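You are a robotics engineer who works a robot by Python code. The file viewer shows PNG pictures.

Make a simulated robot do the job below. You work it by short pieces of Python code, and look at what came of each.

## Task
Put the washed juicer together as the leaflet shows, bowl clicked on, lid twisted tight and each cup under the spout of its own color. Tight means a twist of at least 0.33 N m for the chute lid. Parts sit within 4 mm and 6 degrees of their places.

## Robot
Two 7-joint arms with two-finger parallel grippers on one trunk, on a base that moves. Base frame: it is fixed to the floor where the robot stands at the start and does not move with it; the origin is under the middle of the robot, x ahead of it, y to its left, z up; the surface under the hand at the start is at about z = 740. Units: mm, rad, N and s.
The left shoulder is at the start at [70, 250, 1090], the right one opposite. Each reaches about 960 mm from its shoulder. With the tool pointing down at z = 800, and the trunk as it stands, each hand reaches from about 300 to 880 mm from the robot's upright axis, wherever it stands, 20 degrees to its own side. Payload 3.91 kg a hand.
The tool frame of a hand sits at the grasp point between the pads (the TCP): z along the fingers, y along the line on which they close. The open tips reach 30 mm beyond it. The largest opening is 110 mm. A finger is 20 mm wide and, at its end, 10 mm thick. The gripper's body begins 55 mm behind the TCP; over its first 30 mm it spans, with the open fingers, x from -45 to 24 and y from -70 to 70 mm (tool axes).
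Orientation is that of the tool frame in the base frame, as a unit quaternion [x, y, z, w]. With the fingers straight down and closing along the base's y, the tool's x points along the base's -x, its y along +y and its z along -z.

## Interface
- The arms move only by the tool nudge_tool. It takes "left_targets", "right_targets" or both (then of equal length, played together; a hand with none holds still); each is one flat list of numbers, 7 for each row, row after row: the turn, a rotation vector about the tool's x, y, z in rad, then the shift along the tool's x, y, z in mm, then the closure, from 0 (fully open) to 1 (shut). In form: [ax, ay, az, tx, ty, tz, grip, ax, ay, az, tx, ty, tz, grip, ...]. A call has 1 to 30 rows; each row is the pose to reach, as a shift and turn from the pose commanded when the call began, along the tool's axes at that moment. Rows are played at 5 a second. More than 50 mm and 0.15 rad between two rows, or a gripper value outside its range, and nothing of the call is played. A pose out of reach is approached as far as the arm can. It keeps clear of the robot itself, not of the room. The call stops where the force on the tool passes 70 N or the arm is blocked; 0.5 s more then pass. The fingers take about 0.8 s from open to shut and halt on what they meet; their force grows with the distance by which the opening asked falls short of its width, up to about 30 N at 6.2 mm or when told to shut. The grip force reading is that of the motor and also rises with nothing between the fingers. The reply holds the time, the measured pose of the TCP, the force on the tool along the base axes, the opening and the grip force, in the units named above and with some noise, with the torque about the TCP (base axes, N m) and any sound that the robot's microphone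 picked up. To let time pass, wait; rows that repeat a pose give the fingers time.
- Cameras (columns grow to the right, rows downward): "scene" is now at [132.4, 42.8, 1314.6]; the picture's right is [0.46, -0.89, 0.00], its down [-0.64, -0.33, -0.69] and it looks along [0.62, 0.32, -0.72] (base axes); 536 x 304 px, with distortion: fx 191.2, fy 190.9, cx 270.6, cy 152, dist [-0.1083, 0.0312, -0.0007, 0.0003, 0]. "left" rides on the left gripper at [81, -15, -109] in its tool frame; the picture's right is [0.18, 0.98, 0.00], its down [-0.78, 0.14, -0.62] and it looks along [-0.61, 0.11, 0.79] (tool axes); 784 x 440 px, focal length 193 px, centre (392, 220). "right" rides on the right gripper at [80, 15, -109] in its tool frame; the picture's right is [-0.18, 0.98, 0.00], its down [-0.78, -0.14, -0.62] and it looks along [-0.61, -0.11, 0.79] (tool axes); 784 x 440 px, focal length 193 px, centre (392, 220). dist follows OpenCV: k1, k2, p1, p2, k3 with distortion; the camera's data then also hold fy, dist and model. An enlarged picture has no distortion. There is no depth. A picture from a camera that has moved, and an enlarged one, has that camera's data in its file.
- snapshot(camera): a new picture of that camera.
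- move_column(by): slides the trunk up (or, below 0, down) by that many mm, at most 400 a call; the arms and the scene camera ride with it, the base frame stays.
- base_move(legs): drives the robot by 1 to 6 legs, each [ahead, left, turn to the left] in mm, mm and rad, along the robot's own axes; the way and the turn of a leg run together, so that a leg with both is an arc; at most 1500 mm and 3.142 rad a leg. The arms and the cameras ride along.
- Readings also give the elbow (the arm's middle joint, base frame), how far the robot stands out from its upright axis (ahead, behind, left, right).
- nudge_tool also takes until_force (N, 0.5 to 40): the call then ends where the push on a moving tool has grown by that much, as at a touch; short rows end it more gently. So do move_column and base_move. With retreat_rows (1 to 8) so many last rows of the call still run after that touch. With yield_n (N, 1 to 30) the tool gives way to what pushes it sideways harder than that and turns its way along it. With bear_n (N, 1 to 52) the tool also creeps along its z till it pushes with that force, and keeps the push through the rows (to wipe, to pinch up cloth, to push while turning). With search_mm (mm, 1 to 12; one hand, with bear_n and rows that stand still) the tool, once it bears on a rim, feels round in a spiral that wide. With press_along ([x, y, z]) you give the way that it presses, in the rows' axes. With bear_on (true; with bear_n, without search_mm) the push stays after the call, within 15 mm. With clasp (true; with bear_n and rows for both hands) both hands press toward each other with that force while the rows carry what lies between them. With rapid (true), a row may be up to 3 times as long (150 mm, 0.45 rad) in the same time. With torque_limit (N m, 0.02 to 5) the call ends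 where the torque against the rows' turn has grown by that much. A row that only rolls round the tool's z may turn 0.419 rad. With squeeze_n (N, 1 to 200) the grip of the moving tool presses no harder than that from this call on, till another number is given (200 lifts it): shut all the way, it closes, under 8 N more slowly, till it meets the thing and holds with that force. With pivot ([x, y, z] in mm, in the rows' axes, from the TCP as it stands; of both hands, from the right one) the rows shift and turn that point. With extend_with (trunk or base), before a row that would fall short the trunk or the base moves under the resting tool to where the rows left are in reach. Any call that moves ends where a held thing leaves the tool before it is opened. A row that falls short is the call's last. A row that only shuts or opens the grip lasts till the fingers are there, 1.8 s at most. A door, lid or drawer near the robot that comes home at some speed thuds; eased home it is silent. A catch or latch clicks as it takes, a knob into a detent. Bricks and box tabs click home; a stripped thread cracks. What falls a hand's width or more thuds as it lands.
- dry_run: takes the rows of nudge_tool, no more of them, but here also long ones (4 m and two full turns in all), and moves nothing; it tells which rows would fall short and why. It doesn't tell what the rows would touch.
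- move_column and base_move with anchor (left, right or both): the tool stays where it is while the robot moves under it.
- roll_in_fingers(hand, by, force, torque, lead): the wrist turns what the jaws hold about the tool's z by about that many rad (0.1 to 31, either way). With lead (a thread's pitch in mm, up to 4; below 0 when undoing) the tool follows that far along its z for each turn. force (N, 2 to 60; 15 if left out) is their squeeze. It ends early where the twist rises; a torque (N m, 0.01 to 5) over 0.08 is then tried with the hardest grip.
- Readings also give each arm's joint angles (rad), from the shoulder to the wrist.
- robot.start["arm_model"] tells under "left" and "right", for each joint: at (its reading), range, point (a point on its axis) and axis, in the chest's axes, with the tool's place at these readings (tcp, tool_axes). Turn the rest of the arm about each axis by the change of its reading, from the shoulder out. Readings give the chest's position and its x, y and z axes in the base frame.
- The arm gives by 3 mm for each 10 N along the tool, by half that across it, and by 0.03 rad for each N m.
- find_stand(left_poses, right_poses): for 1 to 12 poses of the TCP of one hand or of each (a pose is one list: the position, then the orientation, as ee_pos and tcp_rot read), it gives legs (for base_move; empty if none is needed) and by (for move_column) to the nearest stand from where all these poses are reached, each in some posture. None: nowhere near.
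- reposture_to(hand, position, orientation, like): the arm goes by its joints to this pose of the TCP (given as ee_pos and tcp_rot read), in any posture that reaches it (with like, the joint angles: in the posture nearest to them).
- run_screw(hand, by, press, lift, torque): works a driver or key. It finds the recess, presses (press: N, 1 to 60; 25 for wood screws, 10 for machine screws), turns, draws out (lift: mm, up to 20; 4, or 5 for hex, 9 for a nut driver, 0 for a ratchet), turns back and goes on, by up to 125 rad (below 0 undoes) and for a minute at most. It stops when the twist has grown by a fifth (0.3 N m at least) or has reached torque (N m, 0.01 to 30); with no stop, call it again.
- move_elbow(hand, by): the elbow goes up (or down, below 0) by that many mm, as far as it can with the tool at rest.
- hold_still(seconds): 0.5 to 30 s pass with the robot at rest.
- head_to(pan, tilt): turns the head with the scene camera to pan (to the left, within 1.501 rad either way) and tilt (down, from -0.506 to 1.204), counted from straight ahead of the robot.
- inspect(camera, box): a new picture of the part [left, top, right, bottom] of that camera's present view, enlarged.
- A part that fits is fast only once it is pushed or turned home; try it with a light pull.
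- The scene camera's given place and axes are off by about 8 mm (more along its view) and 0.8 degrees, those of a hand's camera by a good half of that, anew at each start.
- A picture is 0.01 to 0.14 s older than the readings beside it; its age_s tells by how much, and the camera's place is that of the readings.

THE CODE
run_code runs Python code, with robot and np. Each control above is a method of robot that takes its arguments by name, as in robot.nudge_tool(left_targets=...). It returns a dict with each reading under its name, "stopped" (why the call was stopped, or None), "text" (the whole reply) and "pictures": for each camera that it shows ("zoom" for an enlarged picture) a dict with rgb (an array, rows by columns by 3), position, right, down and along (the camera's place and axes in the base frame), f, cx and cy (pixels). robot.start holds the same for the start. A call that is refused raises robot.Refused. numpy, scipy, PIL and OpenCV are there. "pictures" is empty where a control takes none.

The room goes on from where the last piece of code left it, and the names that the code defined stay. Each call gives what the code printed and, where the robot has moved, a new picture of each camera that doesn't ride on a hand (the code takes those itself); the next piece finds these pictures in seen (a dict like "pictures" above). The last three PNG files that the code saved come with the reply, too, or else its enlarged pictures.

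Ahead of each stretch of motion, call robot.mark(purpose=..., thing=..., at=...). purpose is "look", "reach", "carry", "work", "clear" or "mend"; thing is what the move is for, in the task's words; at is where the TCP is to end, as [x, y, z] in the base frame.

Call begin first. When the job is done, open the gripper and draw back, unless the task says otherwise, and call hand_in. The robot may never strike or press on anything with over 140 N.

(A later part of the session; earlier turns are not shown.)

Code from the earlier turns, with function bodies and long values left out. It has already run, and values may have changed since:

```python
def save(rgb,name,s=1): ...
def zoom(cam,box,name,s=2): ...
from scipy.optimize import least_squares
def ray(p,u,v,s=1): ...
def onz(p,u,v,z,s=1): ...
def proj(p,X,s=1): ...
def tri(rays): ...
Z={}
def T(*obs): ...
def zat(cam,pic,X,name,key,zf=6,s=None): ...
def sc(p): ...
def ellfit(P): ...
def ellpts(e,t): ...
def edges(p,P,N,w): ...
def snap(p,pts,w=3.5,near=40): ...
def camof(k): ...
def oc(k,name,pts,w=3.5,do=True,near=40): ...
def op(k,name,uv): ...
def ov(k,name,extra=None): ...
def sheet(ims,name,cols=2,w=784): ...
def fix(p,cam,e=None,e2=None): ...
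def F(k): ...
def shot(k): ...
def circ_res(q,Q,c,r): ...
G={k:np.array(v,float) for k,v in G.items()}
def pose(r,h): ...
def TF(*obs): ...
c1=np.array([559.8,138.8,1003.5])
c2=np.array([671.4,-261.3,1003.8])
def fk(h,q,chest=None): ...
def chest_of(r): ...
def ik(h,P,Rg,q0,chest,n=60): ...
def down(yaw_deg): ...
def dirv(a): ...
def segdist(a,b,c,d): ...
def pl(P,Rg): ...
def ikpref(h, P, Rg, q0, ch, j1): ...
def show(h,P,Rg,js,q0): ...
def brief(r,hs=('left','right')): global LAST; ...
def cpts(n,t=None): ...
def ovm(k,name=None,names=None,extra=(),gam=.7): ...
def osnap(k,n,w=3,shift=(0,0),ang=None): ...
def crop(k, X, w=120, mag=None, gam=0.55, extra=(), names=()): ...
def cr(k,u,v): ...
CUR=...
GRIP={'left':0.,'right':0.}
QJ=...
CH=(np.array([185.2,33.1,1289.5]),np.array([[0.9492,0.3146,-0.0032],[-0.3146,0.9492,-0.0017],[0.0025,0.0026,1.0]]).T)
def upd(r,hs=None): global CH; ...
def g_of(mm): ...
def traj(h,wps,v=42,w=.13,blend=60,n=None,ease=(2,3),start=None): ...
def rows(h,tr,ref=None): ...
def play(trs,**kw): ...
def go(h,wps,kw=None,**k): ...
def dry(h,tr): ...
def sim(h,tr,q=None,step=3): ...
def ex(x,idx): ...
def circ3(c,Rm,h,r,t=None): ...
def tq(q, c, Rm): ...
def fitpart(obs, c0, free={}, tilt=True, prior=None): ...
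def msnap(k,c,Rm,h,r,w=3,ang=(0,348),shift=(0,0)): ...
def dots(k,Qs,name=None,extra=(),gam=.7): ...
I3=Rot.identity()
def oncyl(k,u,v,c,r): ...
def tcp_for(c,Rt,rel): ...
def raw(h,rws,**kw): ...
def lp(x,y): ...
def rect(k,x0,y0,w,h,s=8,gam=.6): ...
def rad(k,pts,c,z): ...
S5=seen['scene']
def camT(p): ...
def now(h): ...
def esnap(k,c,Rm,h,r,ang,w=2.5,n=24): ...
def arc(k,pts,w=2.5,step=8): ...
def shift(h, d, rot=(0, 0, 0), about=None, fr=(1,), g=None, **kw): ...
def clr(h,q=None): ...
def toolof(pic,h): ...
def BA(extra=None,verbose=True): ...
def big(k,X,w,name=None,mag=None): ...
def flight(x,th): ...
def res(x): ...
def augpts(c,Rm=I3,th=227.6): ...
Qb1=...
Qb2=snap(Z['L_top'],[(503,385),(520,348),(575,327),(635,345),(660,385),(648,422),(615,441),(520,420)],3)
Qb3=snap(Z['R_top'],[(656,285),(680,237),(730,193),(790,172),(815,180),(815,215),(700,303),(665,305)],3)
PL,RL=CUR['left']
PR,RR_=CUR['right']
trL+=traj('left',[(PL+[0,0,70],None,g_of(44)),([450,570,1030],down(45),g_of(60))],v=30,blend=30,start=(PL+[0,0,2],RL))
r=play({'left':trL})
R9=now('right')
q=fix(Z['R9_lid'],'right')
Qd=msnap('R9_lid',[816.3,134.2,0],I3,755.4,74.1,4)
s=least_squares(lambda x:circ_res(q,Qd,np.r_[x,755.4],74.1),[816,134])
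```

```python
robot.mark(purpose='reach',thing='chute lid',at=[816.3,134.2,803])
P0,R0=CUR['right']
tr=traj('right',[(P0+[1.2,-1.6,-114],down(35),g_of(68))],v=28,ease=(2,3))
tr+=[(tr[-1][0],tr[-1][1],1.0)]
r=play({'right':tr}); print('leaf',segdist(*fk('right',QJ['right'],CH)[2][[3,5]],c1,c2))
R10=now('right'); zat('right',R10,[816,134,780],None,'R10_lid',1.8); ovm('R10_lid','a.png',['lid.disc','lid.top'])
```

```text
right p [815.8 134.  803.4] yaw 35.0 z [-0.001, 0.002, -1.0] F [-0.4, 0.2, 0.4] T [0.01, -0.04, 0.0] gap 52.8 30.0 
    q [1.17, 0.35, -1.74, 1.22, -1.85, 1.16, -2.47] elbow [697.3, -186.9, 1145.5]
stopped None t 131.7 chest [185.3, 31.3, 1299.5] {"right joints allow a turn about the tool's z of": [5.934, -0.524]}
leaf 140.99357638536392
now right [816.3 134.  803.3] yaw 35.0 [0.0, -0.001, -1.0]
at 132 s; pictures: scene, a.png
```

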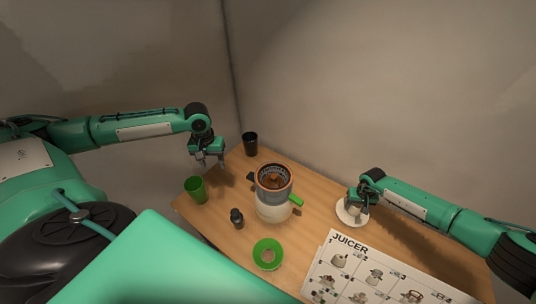

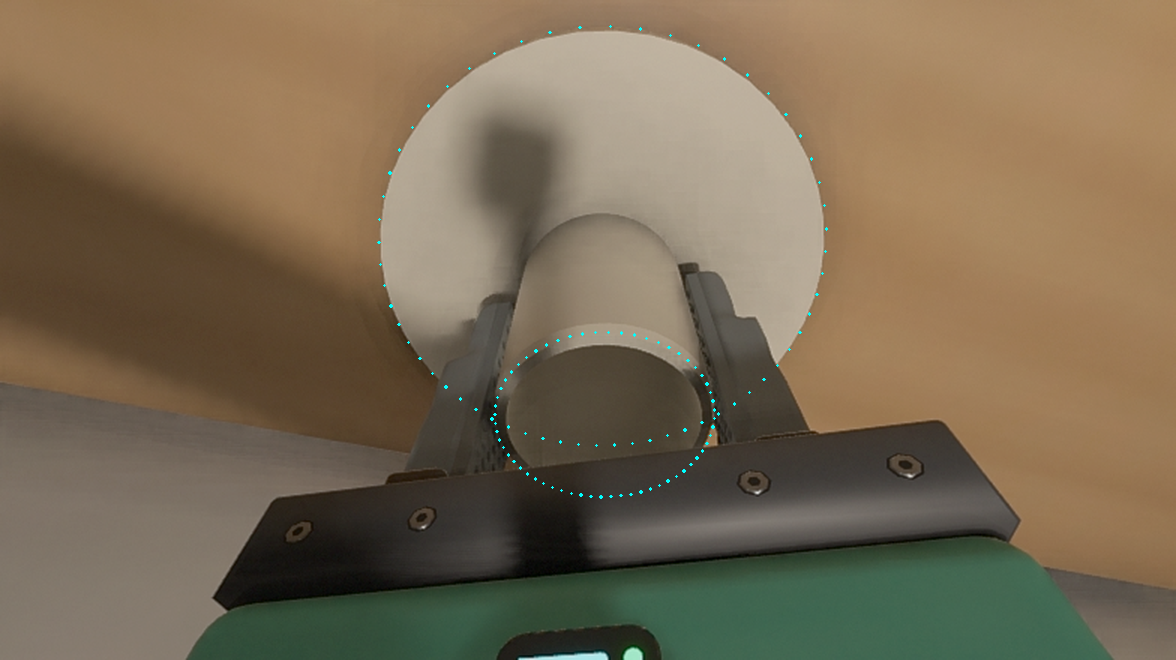

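```python
P0,R0=CUR['right']
Qd=msnap('R10_lid',[816.6,134.5,0],I3,755,74.1,3.5,ang=(95,340))
Qi=arc('R10_lid',[(507,410),(535,368),(602,345),(665,362),(700,410)],3)
dots('R10_lid',[Qd,Qi],'a.png')
cL,RL_=fitpart([('R10_lid',Qd,14.9,74.1),('R10_lid',Qi,84.1,23.4)],[816.3,134.2,740.5],tilt=False)
relL=R0.inv().apply(cL-P0); print(relL)
robot.mark(purpose='carry',thing='chute lid',at=[584.1,394.7,1048])
Rt=down(84); Pt=tcp_for([584.1,394.7,1000],Rt,relL)
tr=traj('right',[([805,145,1092],down(45)),(Pt*[1,1,0]+[0,0,1092],down(82)),(Pt,Rt)],v=32,blend=[130,22],ease=(4,4))
dry('right',tr); q=sim('right',tr,step=6); print([ (p+Rm.apply(relL)).round(0).tolist() for p,Rm,_ in tr])
```

```text
c [817.2 134.6 739.6] +- [0.1 0.1 0.1] tilt mrad [-0.  0.] +- [0. 0.] {} [0.22, 0.46]
[-1.   0.  63.7]
23 rows; every row is in reach
0 [816.1 134.3 809.6] 0.0 [1.17, 0.34, -1.74, 1.21, -1.84, 1.17, -2.48] [ 698.2 -183.9 1148.3] v -306 leaf 144
6 [810.1 140.  961.7] 0.0 [1.38, 0.43, -1.67, 1.46, -1.73, 1.38, -2.47] [ 720.3 -211.6 1225.8] v -337 leaf 228
12 [ 734.6  224.2 1090.8] 0.0 [1.54, 0.27, -1.58, 1.55, -1.6, 1.55, -2.53] [ 725.7 -146.2 1288.1] v -274 leaf 296
18 [ 608.2  366.5 1092. ] 0.0 [1.54, -0.12, -1.58, 1.38, -1.6, 1.56, -2.68] [ 679.9    3.  1287.9] v -119 leaf 295
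22 [ 584.   393.7 1063.7] 0.0 [1.5, -0.21, -1.62, 1.31, -1.63, 1.52, -2.77] [ 661.8   31.9 1272.9] v -87 leaf 274
[[817.0, 135.0, 746.0], [816.0, 135.0, 759.0], [816.0, 136.0, 778.0], [815.0, 137.0, 803.0], [813.0, 138.0, 835.0], [812.0, 139.0, 866.0], [811.0, 141.0, 898.0], [808.0, 144.0, 930.0], [802.0, 150.0, 960.0], [791.0, 163.0, 987.0], [775.0, 180.0, 1008.0], [756.0, 202.0, 1021.0], [735.0, 225.0, 1027.0], [714.0, 249.0, 1028.0], [693.0, 273.0, 1028.0], [672.0, 296.0, 1028.0], [651.0, 320.0, 1028.0], [630.0, 344.0, 1028.0], [608.0, 367.0, 1028.0], [596.0, 381.0, 1028.0], [586.0, 393.0, 1019.0], [584.0, 395.0, 1006.0], [584.0, 395.0, 1000.0]]
at 132 s; pictures: scene, a.png
```

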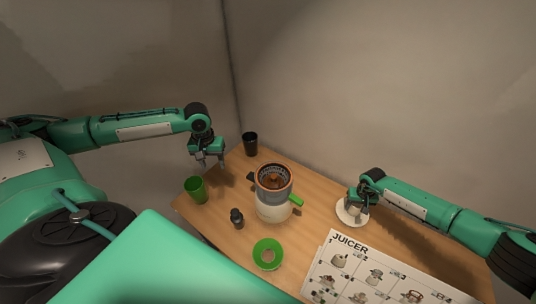

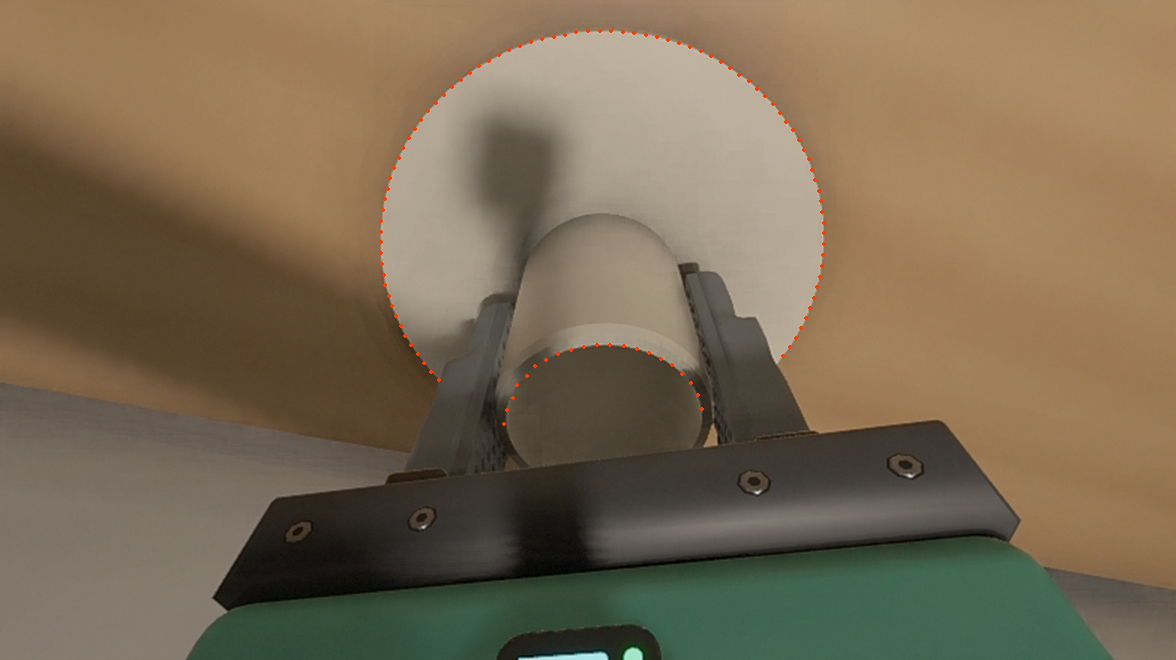

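```python
r=play({'right':tr})
R11=now('right'); P0,R0=CUR['right']; cL=P0+R0.apply(relL); print(cL)
cB0=np.array([584.1,394.7,894.4])
def lidpts(c,Rm=I3): return [circ3(c,Rm,14.9,74.1),circ3(c,Rm,0,74.1),circ3(c,Rm,84.1,23.4,np.linspace(0,6.28,24))]
zat('right',R11,P0+[0,0,-40],None,'R11_l',1.6); dots('R11_l',[],'a.png',lidpts(cL)+[circ3(cB0,I3,0,69.1),circ3(cB0,I3,-154,85)])
zat('scene',S5,[584,394,985],None,'S25_l',5.5);dots('S25_l',[],'b.png',lidpts(cL)+[circ3(cB0,I3,98.5,69.5)])
L24=now('left'); Z['L24']=L24; dots('L24',[],'c.png',lidpts(cL)+[circ3(cB0,I3,98.5,69.5)])
```

```text
right p [ 585.7  394.9 1063.2] yaw 83.7 z [0.001, 0.001, -1.0] F [-0.5, 0.3, -1.3] T [0.01, 0.02, -0.01] gap 52.8 30.3 
    q [1.51, -0.2, -1.61, 1.32, -1.63, 1.52, -2.76] elbow [662.8, 29.1, 1272.2]
stopped None t 136.8 chest [185.3, 35.0, 1298.7] {"right joints allow a turn about the tool's z of": [5.76, -0.175]}
now right [ 586.8  394.6 1063.7] yaw 83.8 [0.003, -0.0, -1.0]
[ 587.1  395.7 1000. ]
now left [ 451.2  572.3 1026. ] yaw 45.1 [-0.004, -0.005, -1.0]
at 137 s; pictures: scene, a.png, b.png, c.png
```

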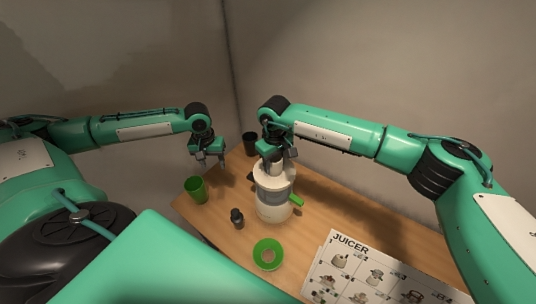

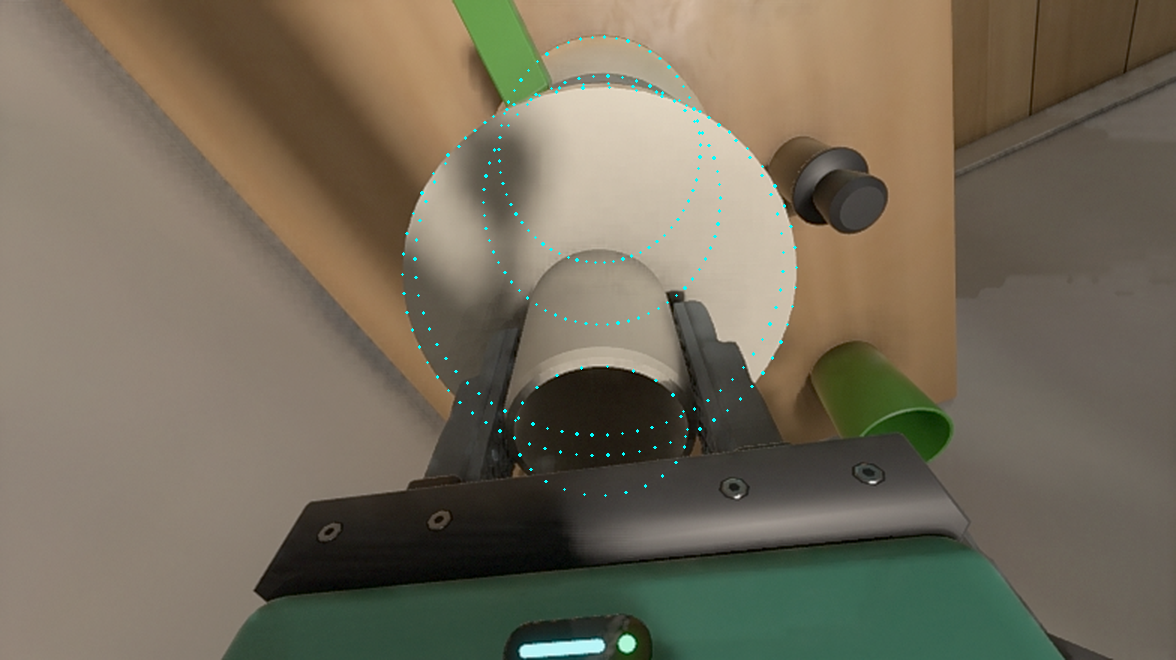

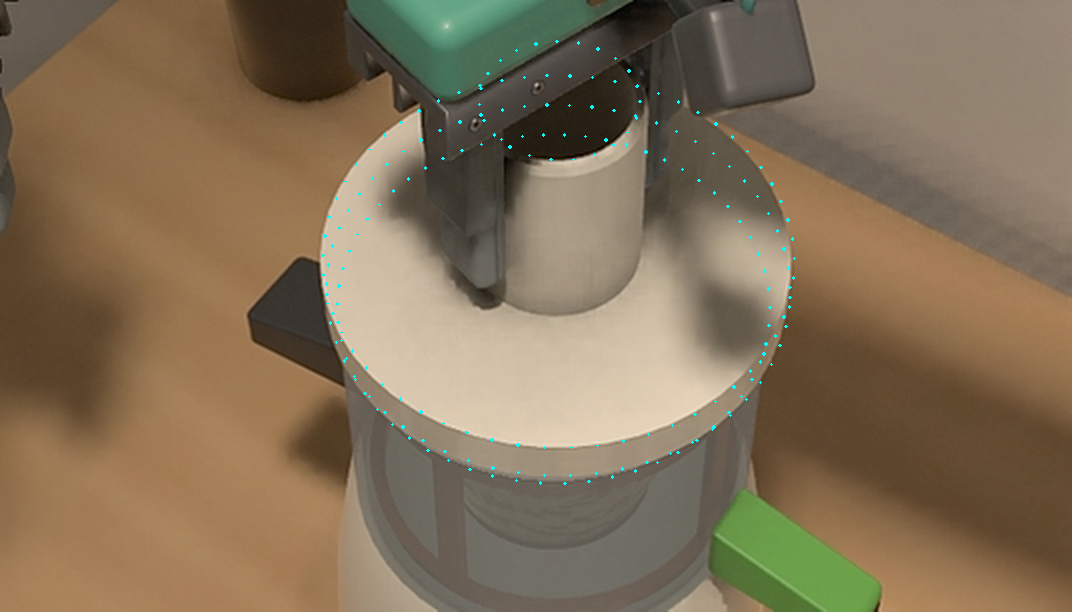

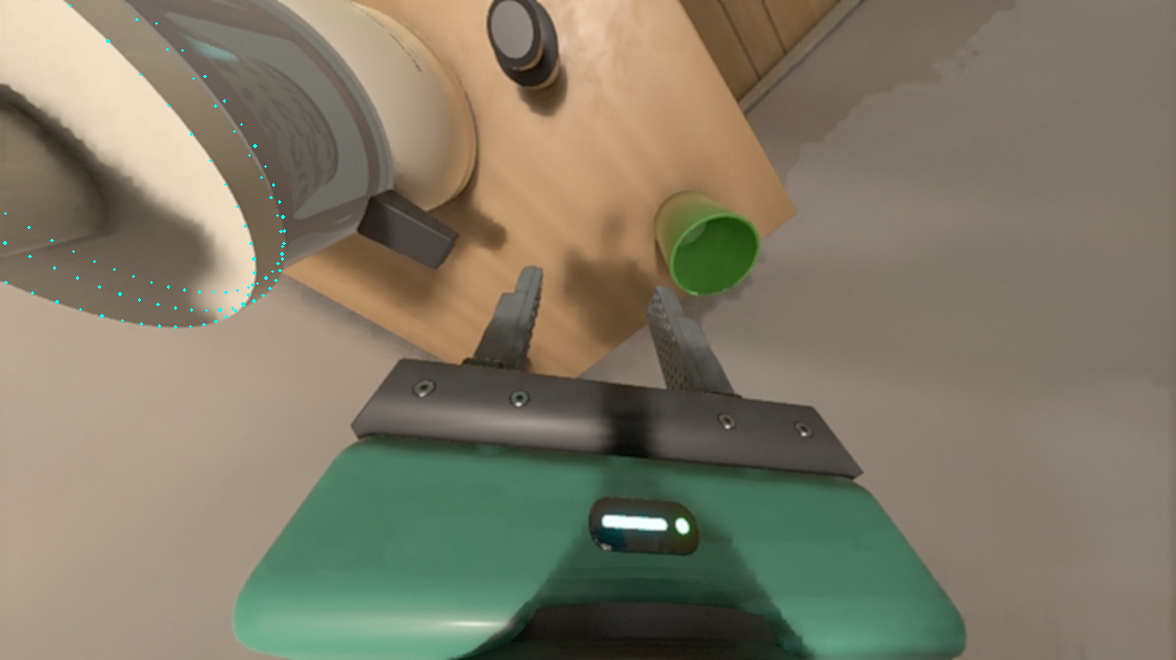

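```python
r=shift('right',[-1.9,-1.3,-4.5],fr=(.5,.9,1))
R12=now('right'); P0,R0=CUR['right']; cL=P0+R0.apply(relL); print(cL, pose(r,'right')[0]+R0.apply(relL))
zat('scene',S5,[584,394,975],None,'S26_l',5.5)
Z['L26']=robot.inspect(camera='left',box=[0,0,330,230])['pictures']['zoom']
Q1=esnap('S26_l',cL,I3,14.9,74.1,(125,330),3,40); Q2=esnap('L26',cL,I3,14.9,74.1,(80,190),6,30)
Q3=esnap('S26_l',cB0,I3,0,69.5,(165,260),3,20); Q4=esnap('L26',cB0,I3,0,69.5,(120,175),5,20)
dots('S26_l',[Q1,Q3],'a.png'); dots('L26',[Q2,Q4],'b.png')
fitpart([('S26_l',Q1,14.9,74.1),('L26',Q2,14.9,74.1)],cL,tilt=False); fitpart([('S26_l',Q3,0,69.5),('L26',Q4,0,69.5)],cB0,tilt=False)
```

```text
right p [ 584.   392.3 1057.3] yaw 83.8 z [0.001, 0.001, -1.0] F [-0.4, -0.2, -1.0] T [0.0, 0.02, 0.0] gap 52.8 30.1 
    q [1.5, -0.2, -1.62, 1.34, -1.64, 1.52, -2.75] elbow [662.7, 31.7, 1270.9]
stopped None t 137.7 chest [185.4, 34.8, 1298.6] {"right joints allow a turn about the tool's z of": [5.76, -0.175]}
now right [ 583.6  393.  1058.9] yaw 83.8 [0.002, -0.0, -1.0]
[583.8 394.  995.2] [584.2 393.3 993.6]
c [584.3 393.9 995.9] +- [0.1 0.1 0.1] tilt mrad [-0.  0.] +- [0. 0.] {} [0.43, 0.29]
c [583.8 394.4 896.1] +- [0.2 0.1 0.3] tilt mrad [0. 0.] +- [0. 0.] {} [0.28, 0.49]
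at 138 s; pictures: scene, a.png, b.png
```

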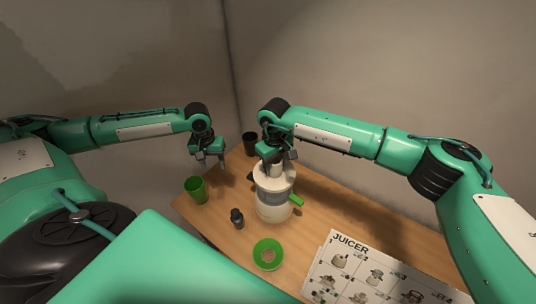

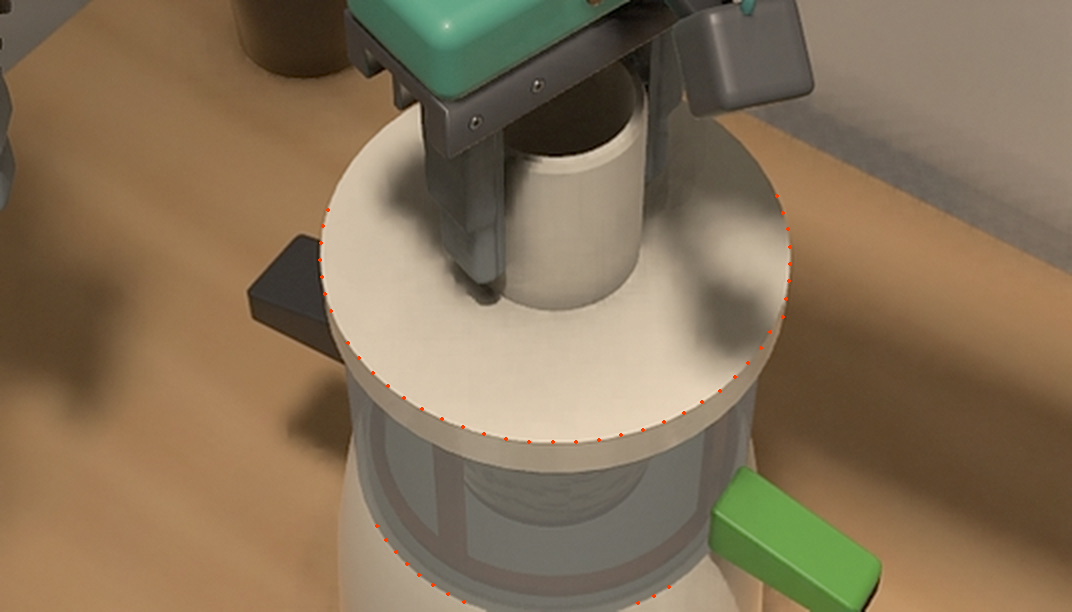

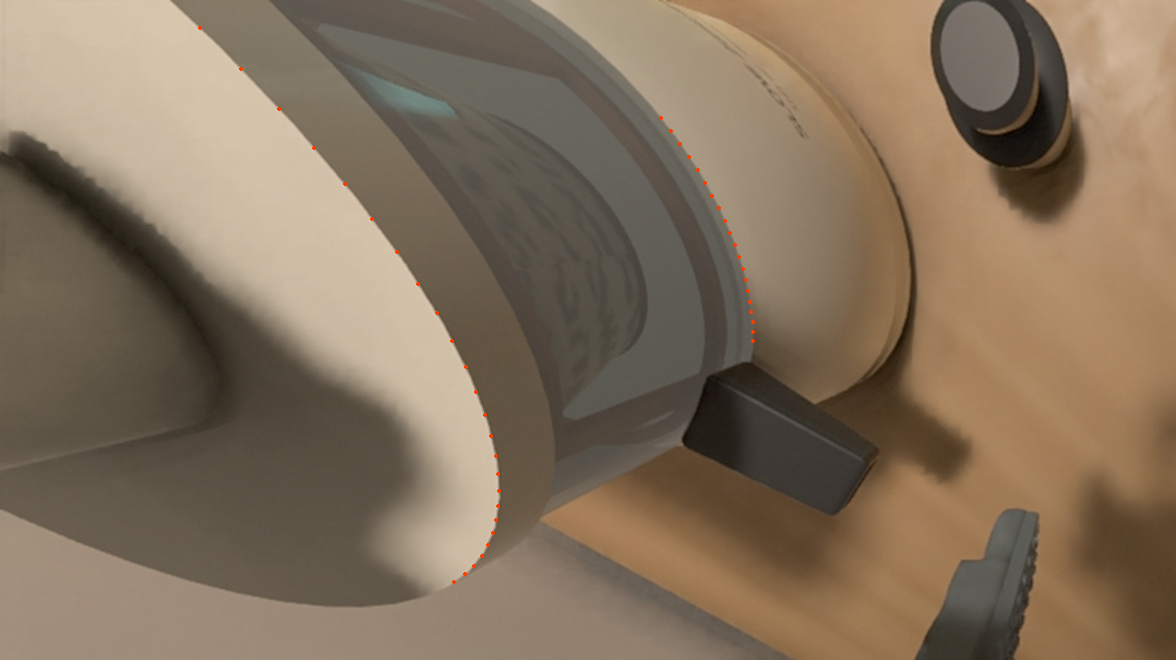

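```python
r=shift('right',[-0.2,0.3,-17],fr=(.15,.3,.45,.6,.75,.9,1),until_force=4)
R13=now('right'); P0,R0=CUR['right']; cL=P0+R0.apply(relL); print(cL)
def lidfit(tag,tilt=True):
    P0,R0=CUR['right']; c=P0+R0.apply(relL)
    zat('scene',S5,[584,394,975],None,'S_'+tag,5.5); Z['L_'+tag]=robot.inspect(camera='left',box=[0,0,330,230])['pictures']['zoom']
    Q1=esnap('S_'+tag,c,I3,14.9,74.1,(125,330),3,40); Q2=esnap('L_'+tag,c,I3,14.9,74.1,(80,190),7,30)
    dots('S_'+tag,[Q1],'a.png'); dots('L_'+tag,[Q2],'b.png')
    return fitpart([('S_'+tag,Q1,14.9,74.1),('L_'+tag,Q2,14.9,74.1)],c,tilt=tilt)
lidfit('l27')
```

```text
right p [ 583.4  392.8 1050. ] yaw 83.8 z [0.001, 0.001, -1.0] F [0.4, 0.9, -3.0] T [-0.05, -0.01, 0.0] gap 52.8 29.5 
    q [1.49, -0.2, -1.63, 1.34, -1.64, 1.51, -2.75] elbow [665.3, 29.6, 1268.4]
stopped stopped in row 5 (right hand): the force on the tool changed by as much as was asked; the commanded pose now lies on the row's line, as far along as the tool got t 139.3 chest [185.8, 35.0, 1298.6] {"right joints allow a turn about the tool's z of": [5.76, -0.175], 'heard': 'pop', 'stopped in row 5 (right hand)': "the force on the tool changed by as much as was asked; the commanded pose now lies on the row's line, as far along as the tool got"}
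now right [ 583.   393.4 1050. ] yaw 83.8 [0.002, -0.001, -1.0]
[583.3 394.4 986.3]
c [582.6 394.1 986.7] +- [0.2 0.2 0.2] tilt mrad [-1.4 11.5] +- [3.2 3.6] {} [0.48, 0.23]
at 139 s; pictures: scene, a.png, b.png
```

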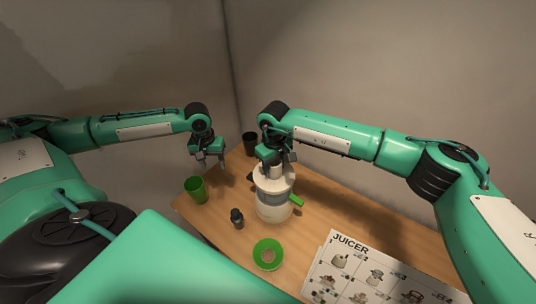

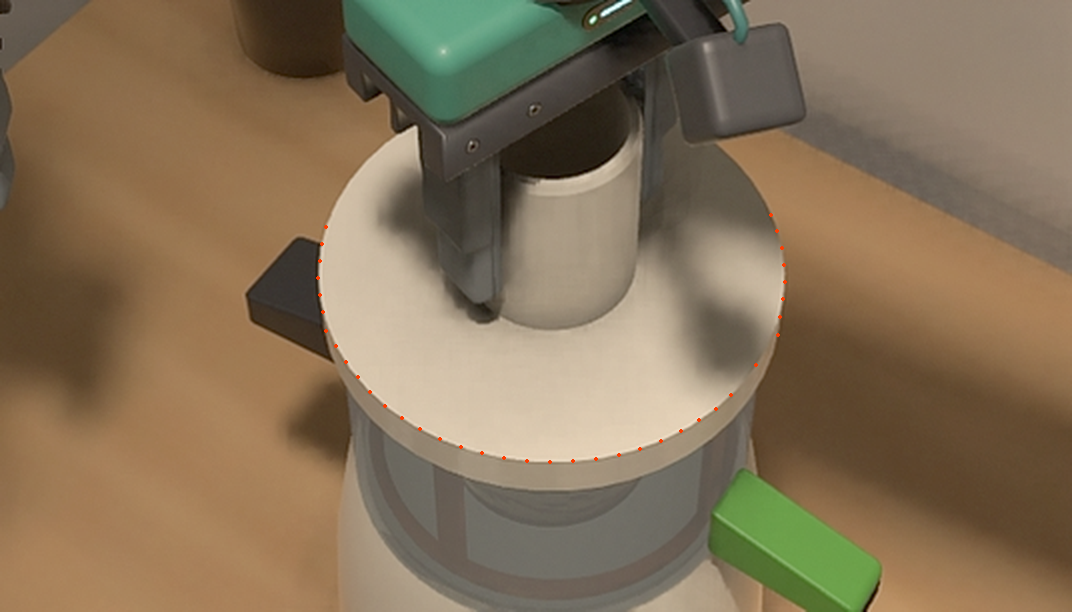

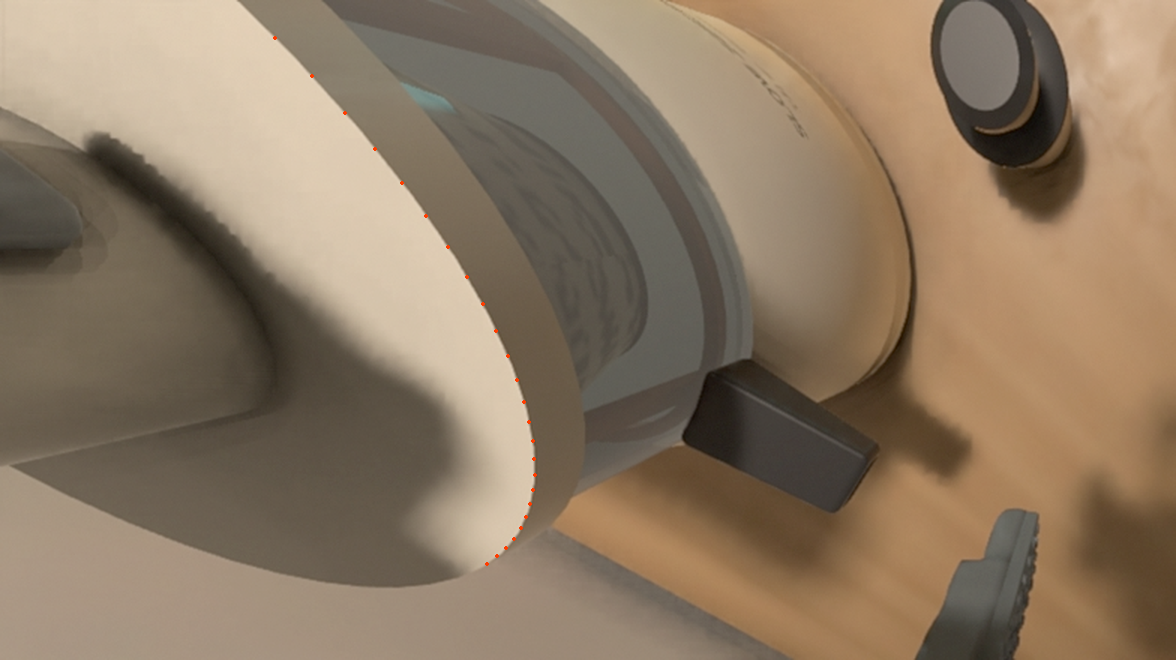

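```python
robot.mark(purpose='work',thing='chute lid',at=[583.5,393,1047])
an=np.cumsum([.05,.08]+[.1]*10)
r=raw('right',[[0,0,a,0,0,0,1] for a in an],bear_n=4,torque_limit=0.2,pivot=[-1,0,0])
lidfit('l28')
```

```text
right p [ 582.9  394.1 1048.7] yaw 19.2 z [0.0, 0.0, -1.0] F [2.3, -1.0, 1.4] T [0.06, -0.02, 0.07] gap 52.8 29.8 
    q [1.47, -0.2, -1.62, 1.33, -1.66, 1.52, -1.62] elbow [664.8, 28.4, 1259.9]
stopped None t 142.1 chest [185.6, 34.7, 1298.6] {"right joints allow a turn about the tool's z of": [4.887, -1.222]}
c [582.7 394.1 984.4] +- [0.2 0.1 0.2] tilt mrad [-1.8 13.2] +- [3.1 3.5] {} [0.26, 1.32]
at 142 s; pictures: scene, a.png, b.png
```

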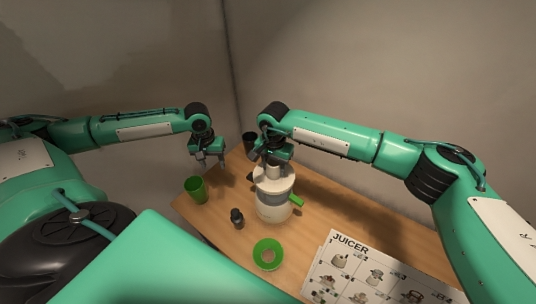

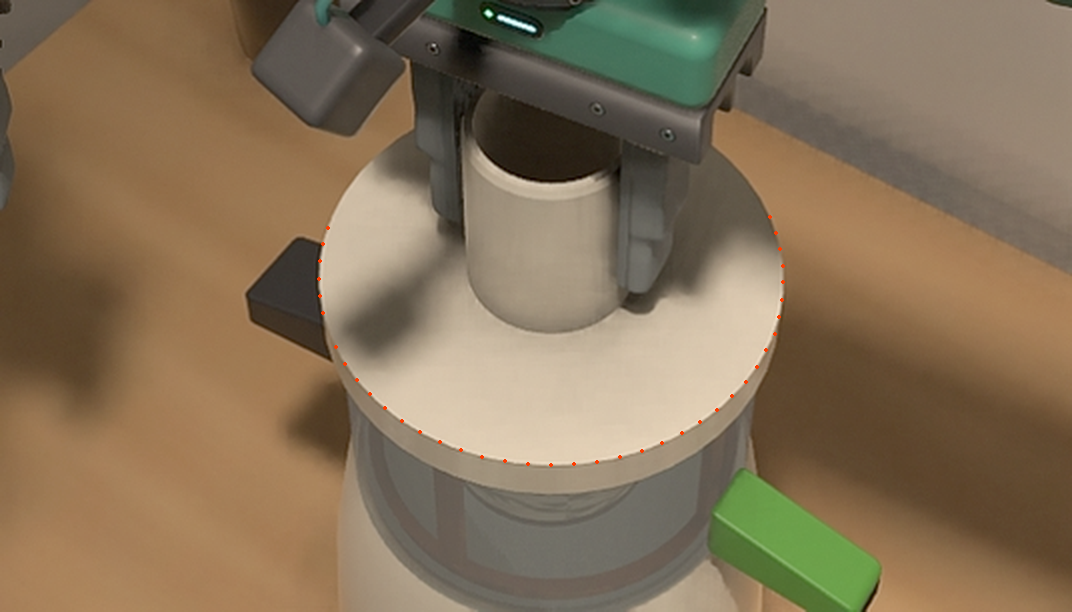

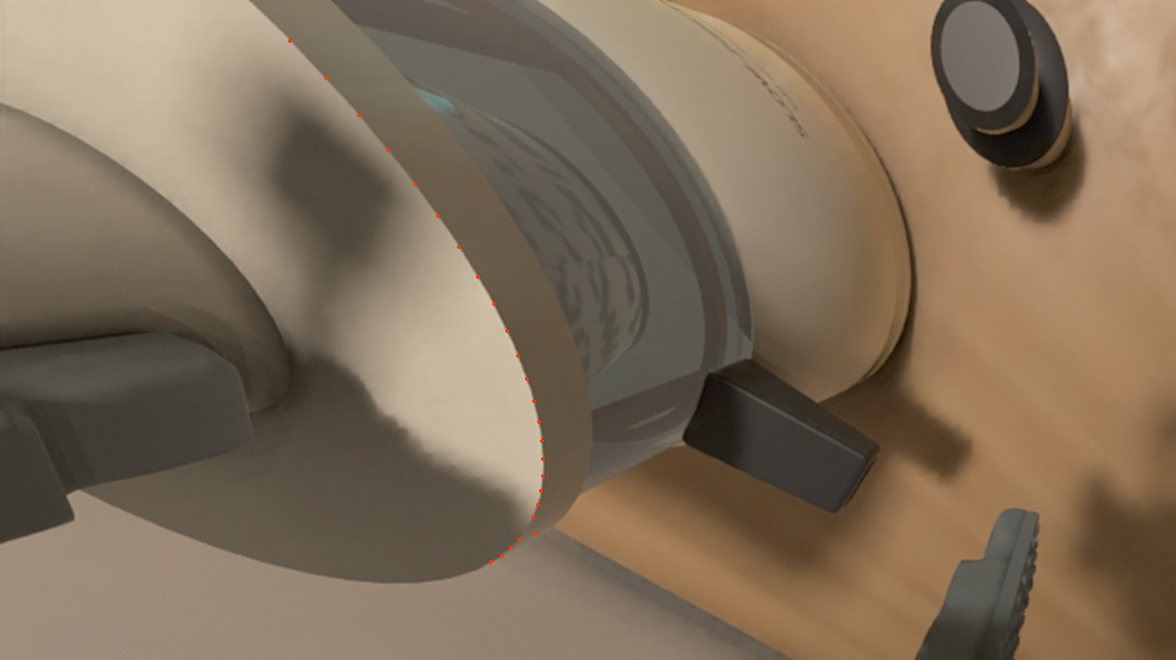

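```python
an=np.cumsum([.04]+[.065]*24)
r=raw('right',[[0,0,a,0,0,0,1] for a in an],bear_n=5,torque_limit=0.3,pivot=[-1,0,0])
lidfit('l29')
```

```text
right p [ 582.7  394.4 1045.2] yaw -7.3 z [-0.0, -0.002, -1.0] F [2.2, 0.1, 1.3] T [0.04, -0.08, -0.03] gap 52.8 29.9 
    q [1.47, -0.2, -1.61, 1.33, -1.67, 1.52, -1.16] elbow [663.9, 29.0, 1259.5]
stopped stopped in row 8 (right hand): the torque grew by the amount asked; the commanded pose is now the measured one t 145.0 chest [185.7, 34.7, 1298.6] {"right joints allow a turn about the tool's z of": [4.189, -1.745], 'stopped in row 8 (right hand)': 'the torque grew by the amount asked; the commanded pose is now the measured one'}
c [582.6 394.7 983.7] +- [0.2 0.2 0.2] tilt mrad [ 1.6 10.1] +- [3.9 4. ] {} [0.28, 0.3]
at 145 s; pictures: scene, a.png, b.png
```

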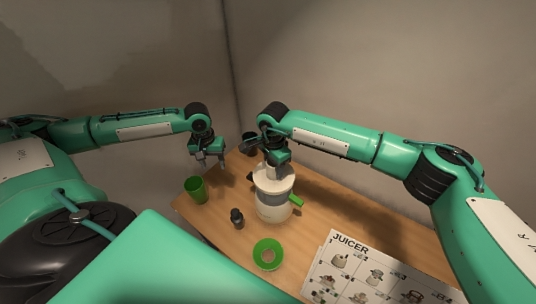

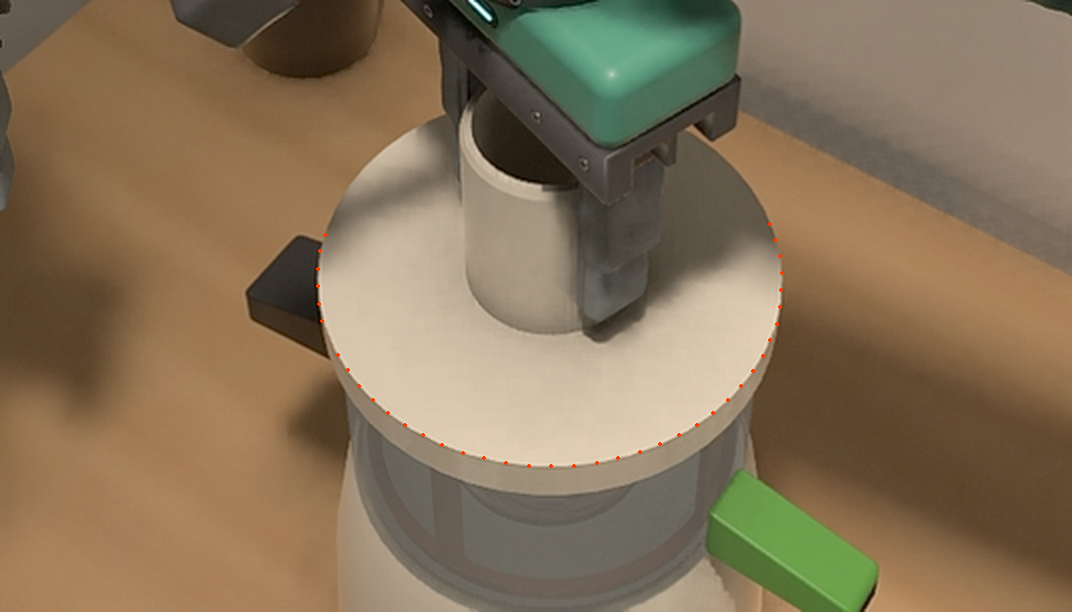

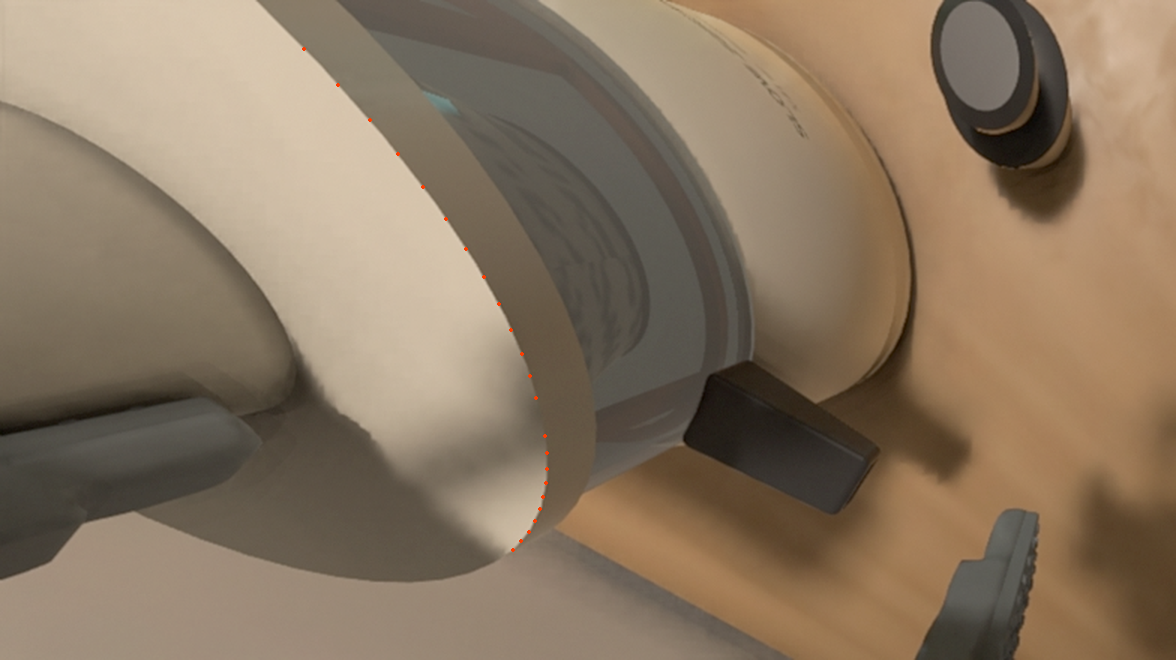

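```python
r=raw('right',[[0,0,a,0,0,0.5,1] for a in (.01,.02,.03,.04,.04,.04)],torque_limit=0.55,pivot=[-1,0,0])
```

```text
right p [ 582.9  394.8 1045.2] yaw -7.7 z [-0.002, 0.0, -1.0] F [1.9, -0.2, -2.0] T [0.09, 0.04, -0.02] gap 52.8 30.2 
    q [1.47, -0.2, -1.61, 1.33, -1.67, 1.52, -1.15] elbow [662.2, 31.4, 1258.1]
stopped stopped in row 5 (right hand): the torque grew by the amount asked; the commanded pose is now the measured one t 146.4 chest [185.5, 33.8, 1298.8] {"right joints allow a turn about the tool's z of": [4.189, -1.745], 'stopped in row 5 (right hand)': 'the torque grew by the amount asked; the commanded pose is now the measured one'}
at 146 s; pictures: scene
```

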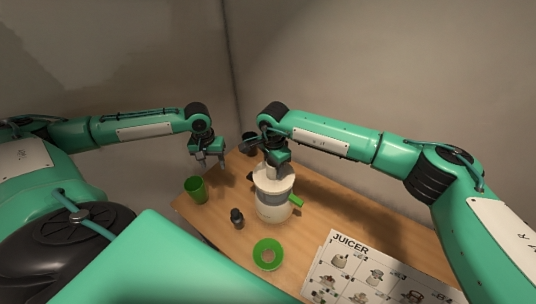

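```python
TOP=1068
fn=np.r_[G['fun'],0]; YF=35
PR,RR_=CUR['right']
gR=GRIP['right']; GRIP['right']=g_of(76)
trR=[(PR,RR_,g_of(76))]+traj('right',[(PR+[0,0,100],None,None),([765,245,1160],down(60),None)],v=30,blend=30,ease=(2,3))
trL=traj('left',[([385,430,950],down(YF),g_of(10)),(fn+[0,0,900],None,g_of(8)),(fn+[0,0,825],None,g_of(8))],blend=[90,40],v=30)
dry('right',trR); dry('left',trL); sim('left',trL); print(len(trR),len(trL))
def handclr(tr):
    o=[]
    for P,Rm,g in tr:
        pts=P+Rm.apply([[x,y,z] for x in (-45,24) for y in (-66,66) for z in (-55,-110)]+[[110,-15,-120],[95,15,-120],[95,-40,-120]])
        o.append(round(float(np.min(np.linalg.norm(pts[:,:2]-G['base'],axis=1)))))
    return o
print(handclr(trL))
```

```text
17 rows; every row is in reach
17 rows; every row is in reach
0 [ 446.7  565.1 1021.8] 0.0 [1.04, 1.46, -1.26, 2.16, 1.4, -1.42, 1.16] [ 101.5  683.8 1271.3] v 655 leaf 488
3 [418.4 503.2 988.9] 0.0 [0.97, 1.44, -1.33, 2.31, 1.27, -1.36, 1.27] [ 105.9  683.7 1261.3] v 654 leaf 429
6 [398.5 428.7 954. ] 0.0 [0.89, 1.31, -1.41, 2.43, 1.07, -1.38, 1.44] [ 141.1  682.7 1224.6] v 646 leaf 360
9 [404.6 349.2 925.7] 0.0 [0.83, 1.07, -1.47, 2.44, 0.92, -1.49, 1.67] [ 211.9  662.9 1158. ] v 614 leaf 285
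12 [422.7 274.1 893.6] 0.0 [0.78, 0.81, -1.52, 2.36, 0.82, -1.58, 1.83] [ 280.1  615.9 1093.2] v 556 leaf 209
15 [425.1 264.2 832.1] 0.0 [0.71, 0.76, -1.58, 2.23, 0.71, -1.49, 1.8] [ 276.5  600.4 1068.7] v 541 leaf 185
16 [425.1 264.2 825. ] 0.0 [0.7, 0.76, -1.59, 2.21, 0.7, -1.47, 1.8] [ 275.5  599.2 1066.7] v 540 leaf 184
17 17
[152, 147, 137, 124, 116, 111, 111, 114, 119, 128, 140, 156, 167, 168, 168, 168, 168]
at 146 s; pictures: scene
```

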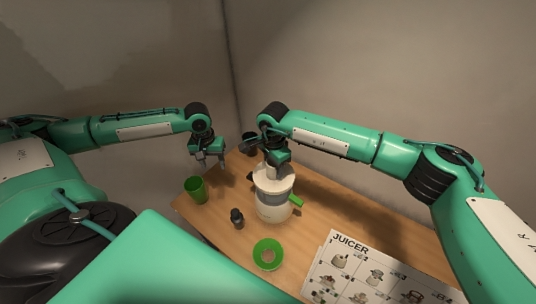

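```python
robot.mark(purpose='clear',thing='chute lid',at=[765,245,1160])
r=play({'right':trR})
robot.mark(purpose='reach',thing='funnel',at=[425.1,264.2,779])
r=play({'left':trL})
L30=now('left'); zat('left',L30,[425,264,770],None,'L30_f',2.2); ovm('L30_f','a.png',['fun.top','fun.hole'])
R14=now('right'); Z['R14']=R14; cLid=np.array([583.5,394.6,983.7]); dots('R14',[],'b.png',lidpts(cLid))
zat('scene',S5,[584,394,1000],None,'S30',5.5); dots('S30',[],'c.png',lidpts(cLid))
```

```text
right p [ 766.8  245.  1162.4] yaw 60.3 z [0.003, -0.001, -1.0] F [-0.6, 0.4, 0.8] T [0.0, 0.02, -0.03] gap 75.9 0.1 
    q [1.61, 0.22, -1.48, 1.41, -1.56, 1.67, -2.68] elbow [723.8, -125.6, 1314.1]
stopped None t 150.4 chest [186.4, 32.2, 1298.0] {"right joints allow a turn about the tool's z of": [5.585, -0.175]}
left p [426.1 263.6 826.1] yaw 35.1 z [-0.003, 0.001, -1.0] F [-0.1, -0.5, -0.5] T [-0.01, 0.02, 0.03] gap 9.0 0.0 
    q [0.7, 0.76, -1.58, 2.22, 0.69, -1.48, 1.8] elbow [272.9, 596.5, 1068.1]
stopped None t 154.1 chest [187.8, 32.3, 1298.1] {"left joints allow a turn about the tool's z of": [5.411, -2.618]}
now left [425.7 264.4 824.8] yaw 35.1 [-0.003, -0.002, -1.0]
now right [ 766.2  244.2 1162. ] yaw 60.2 [0.002, -0.001, -1.0]
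at 154 s; pictures: scene, a.png, b.png, c.png
```

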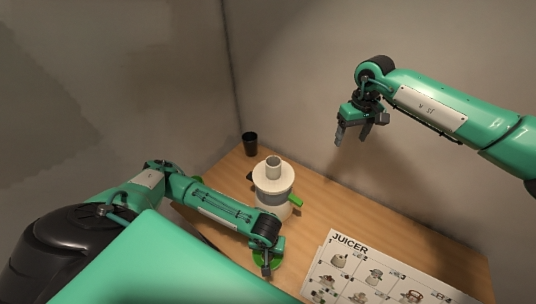

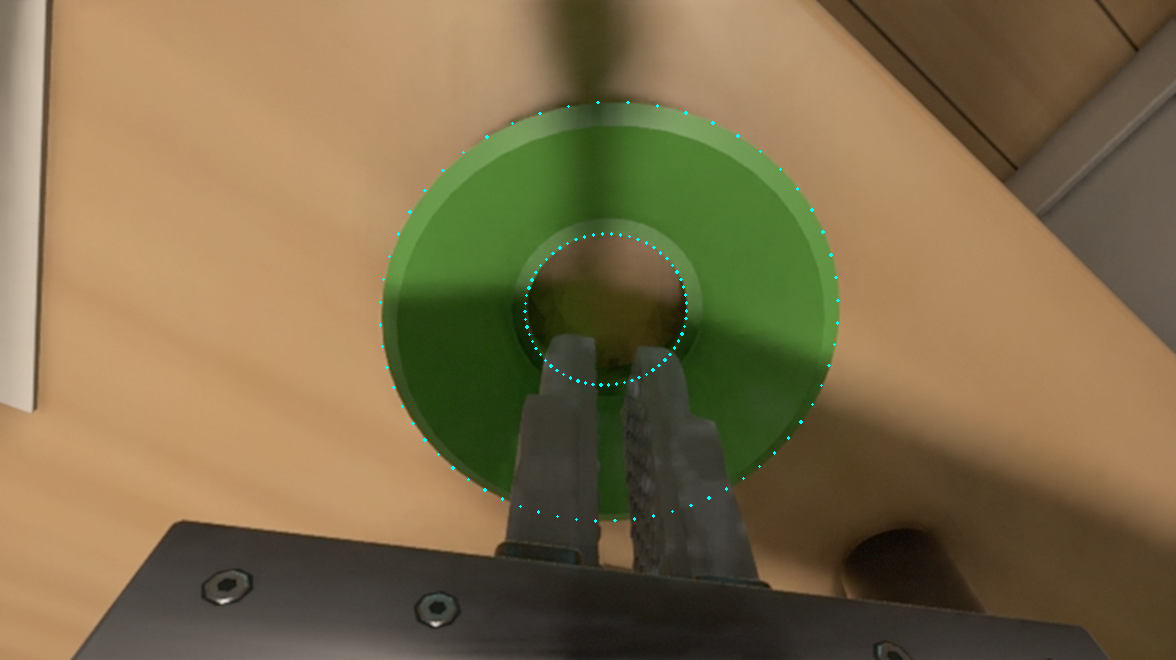

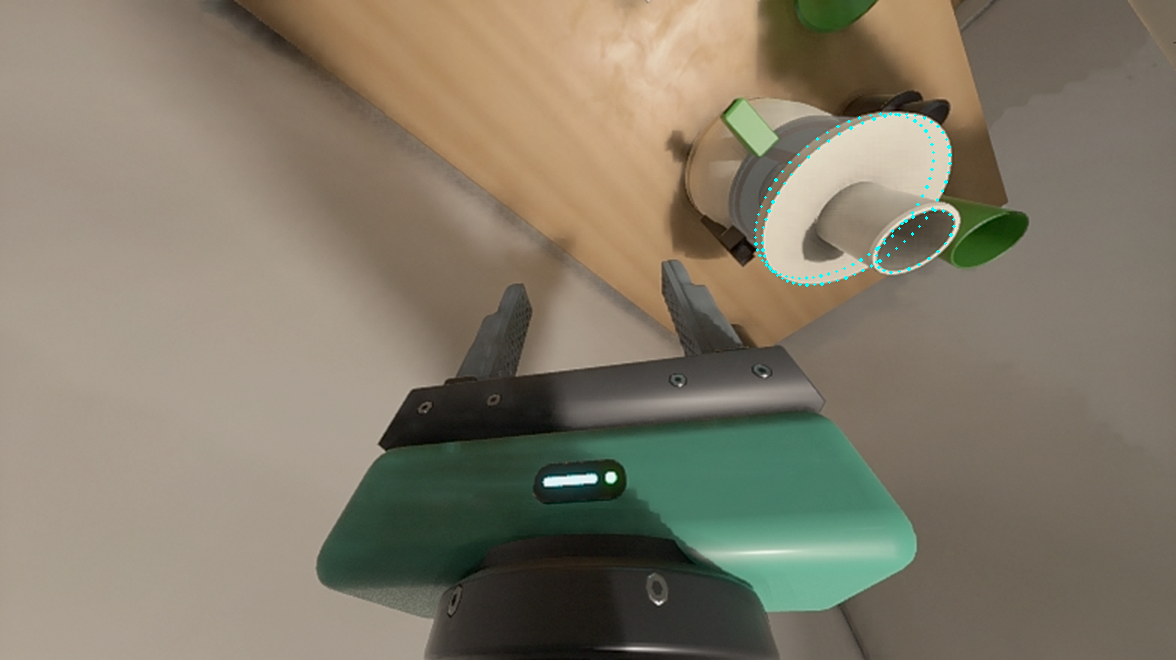

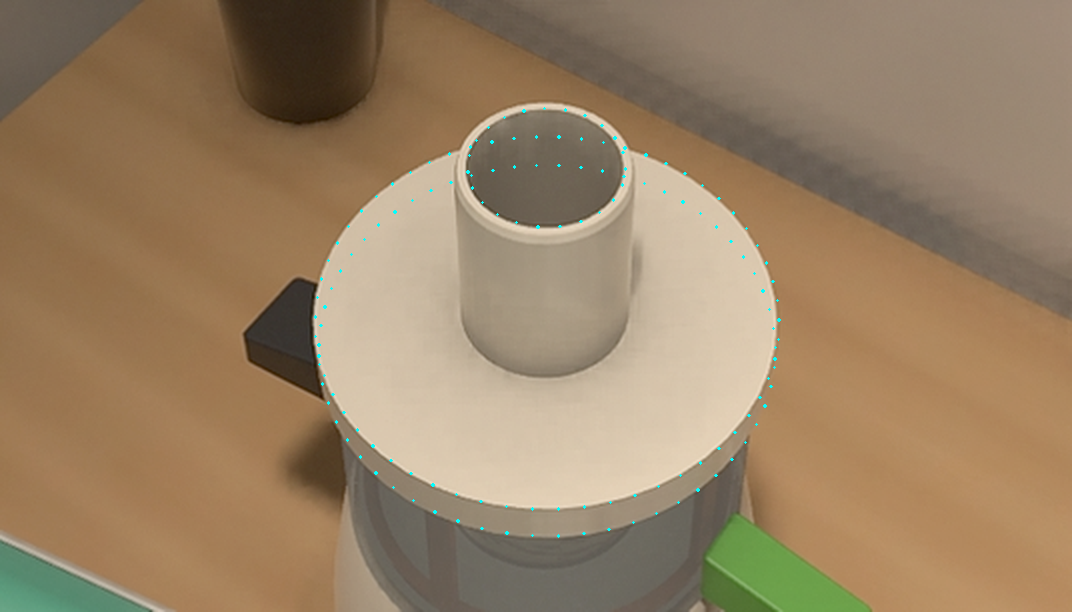

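```python
P0,R0=CUR['left']; g=GRIP['left']; d=np.array([-0.6,-0.2,-46.5])
tr=[(P0+d*s,R0,g) for s in (.2,.55,.85,1)]+[(P0+d,R0,g_of(34))]
r=play({'left':tr})
L31=now('left'); boxF=[230,95,580,292]; Z['L31_f']=robot.inspect(camera='left',box=boxF)['pictures']['zoom']; ovm('L31_f','a.png',['fun.top','fun.hole'])
robot.mark(purpose='carry',thing='funnel',at=[583.3,394.8,1090])
r=shift('left',[0,0,25],fr=(.15,.45,.8,1))
L32=now('left'); Z['L32_f']=robot.inspect(camera='left',box=boxF)['pictures']['zoom']; ovm('L32_f','b.png',[])
```

```text
left p [425.5 262.6 778.1] yaw 34.9 z [0.004, 0.008, -1.0] F [0.6, 0.1, 2.9] T [0.05, 0.02, -0.01] gap 25.7 0.0 
    q [0.65, 0.74, -1.62, 2.11, 0.62, -1.4, 1.78] elbow [266.5, 588.2, 1053.7]
stopped None t 160.0 chest [186.0, 32.0, 1298.4] {"left joints allow a turn about the tool's z of": [5.411, -2.618]}
now left [425.6 263.7 778. ] yaw 35.1 [0.003, 0.005, -1.0]
left p [423.7 265.2 802.3] yaw 34.9 z [0.002, 0.007, -1.0] F [0.0, -0.1, -0.6] T [-0.03, -0.01, 0.05] gap 25.8 0.0 
    q [0.67, 0.75, -1.6, 2.17, 0.65, -1.44, 1.78] elbow [267.6, 593.7, 1056.1]
stopped None t 162.0 chest [186.1, 32.2, 1298.4] {"left joints allow a turn about the tool's z of": [5.411, -2.618]}
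now left [424.9 265.  800.9] yaw 35.0 [0.002, 0.003, -1.0]
at 162 s; pictures: scene, a.png, b.png
```

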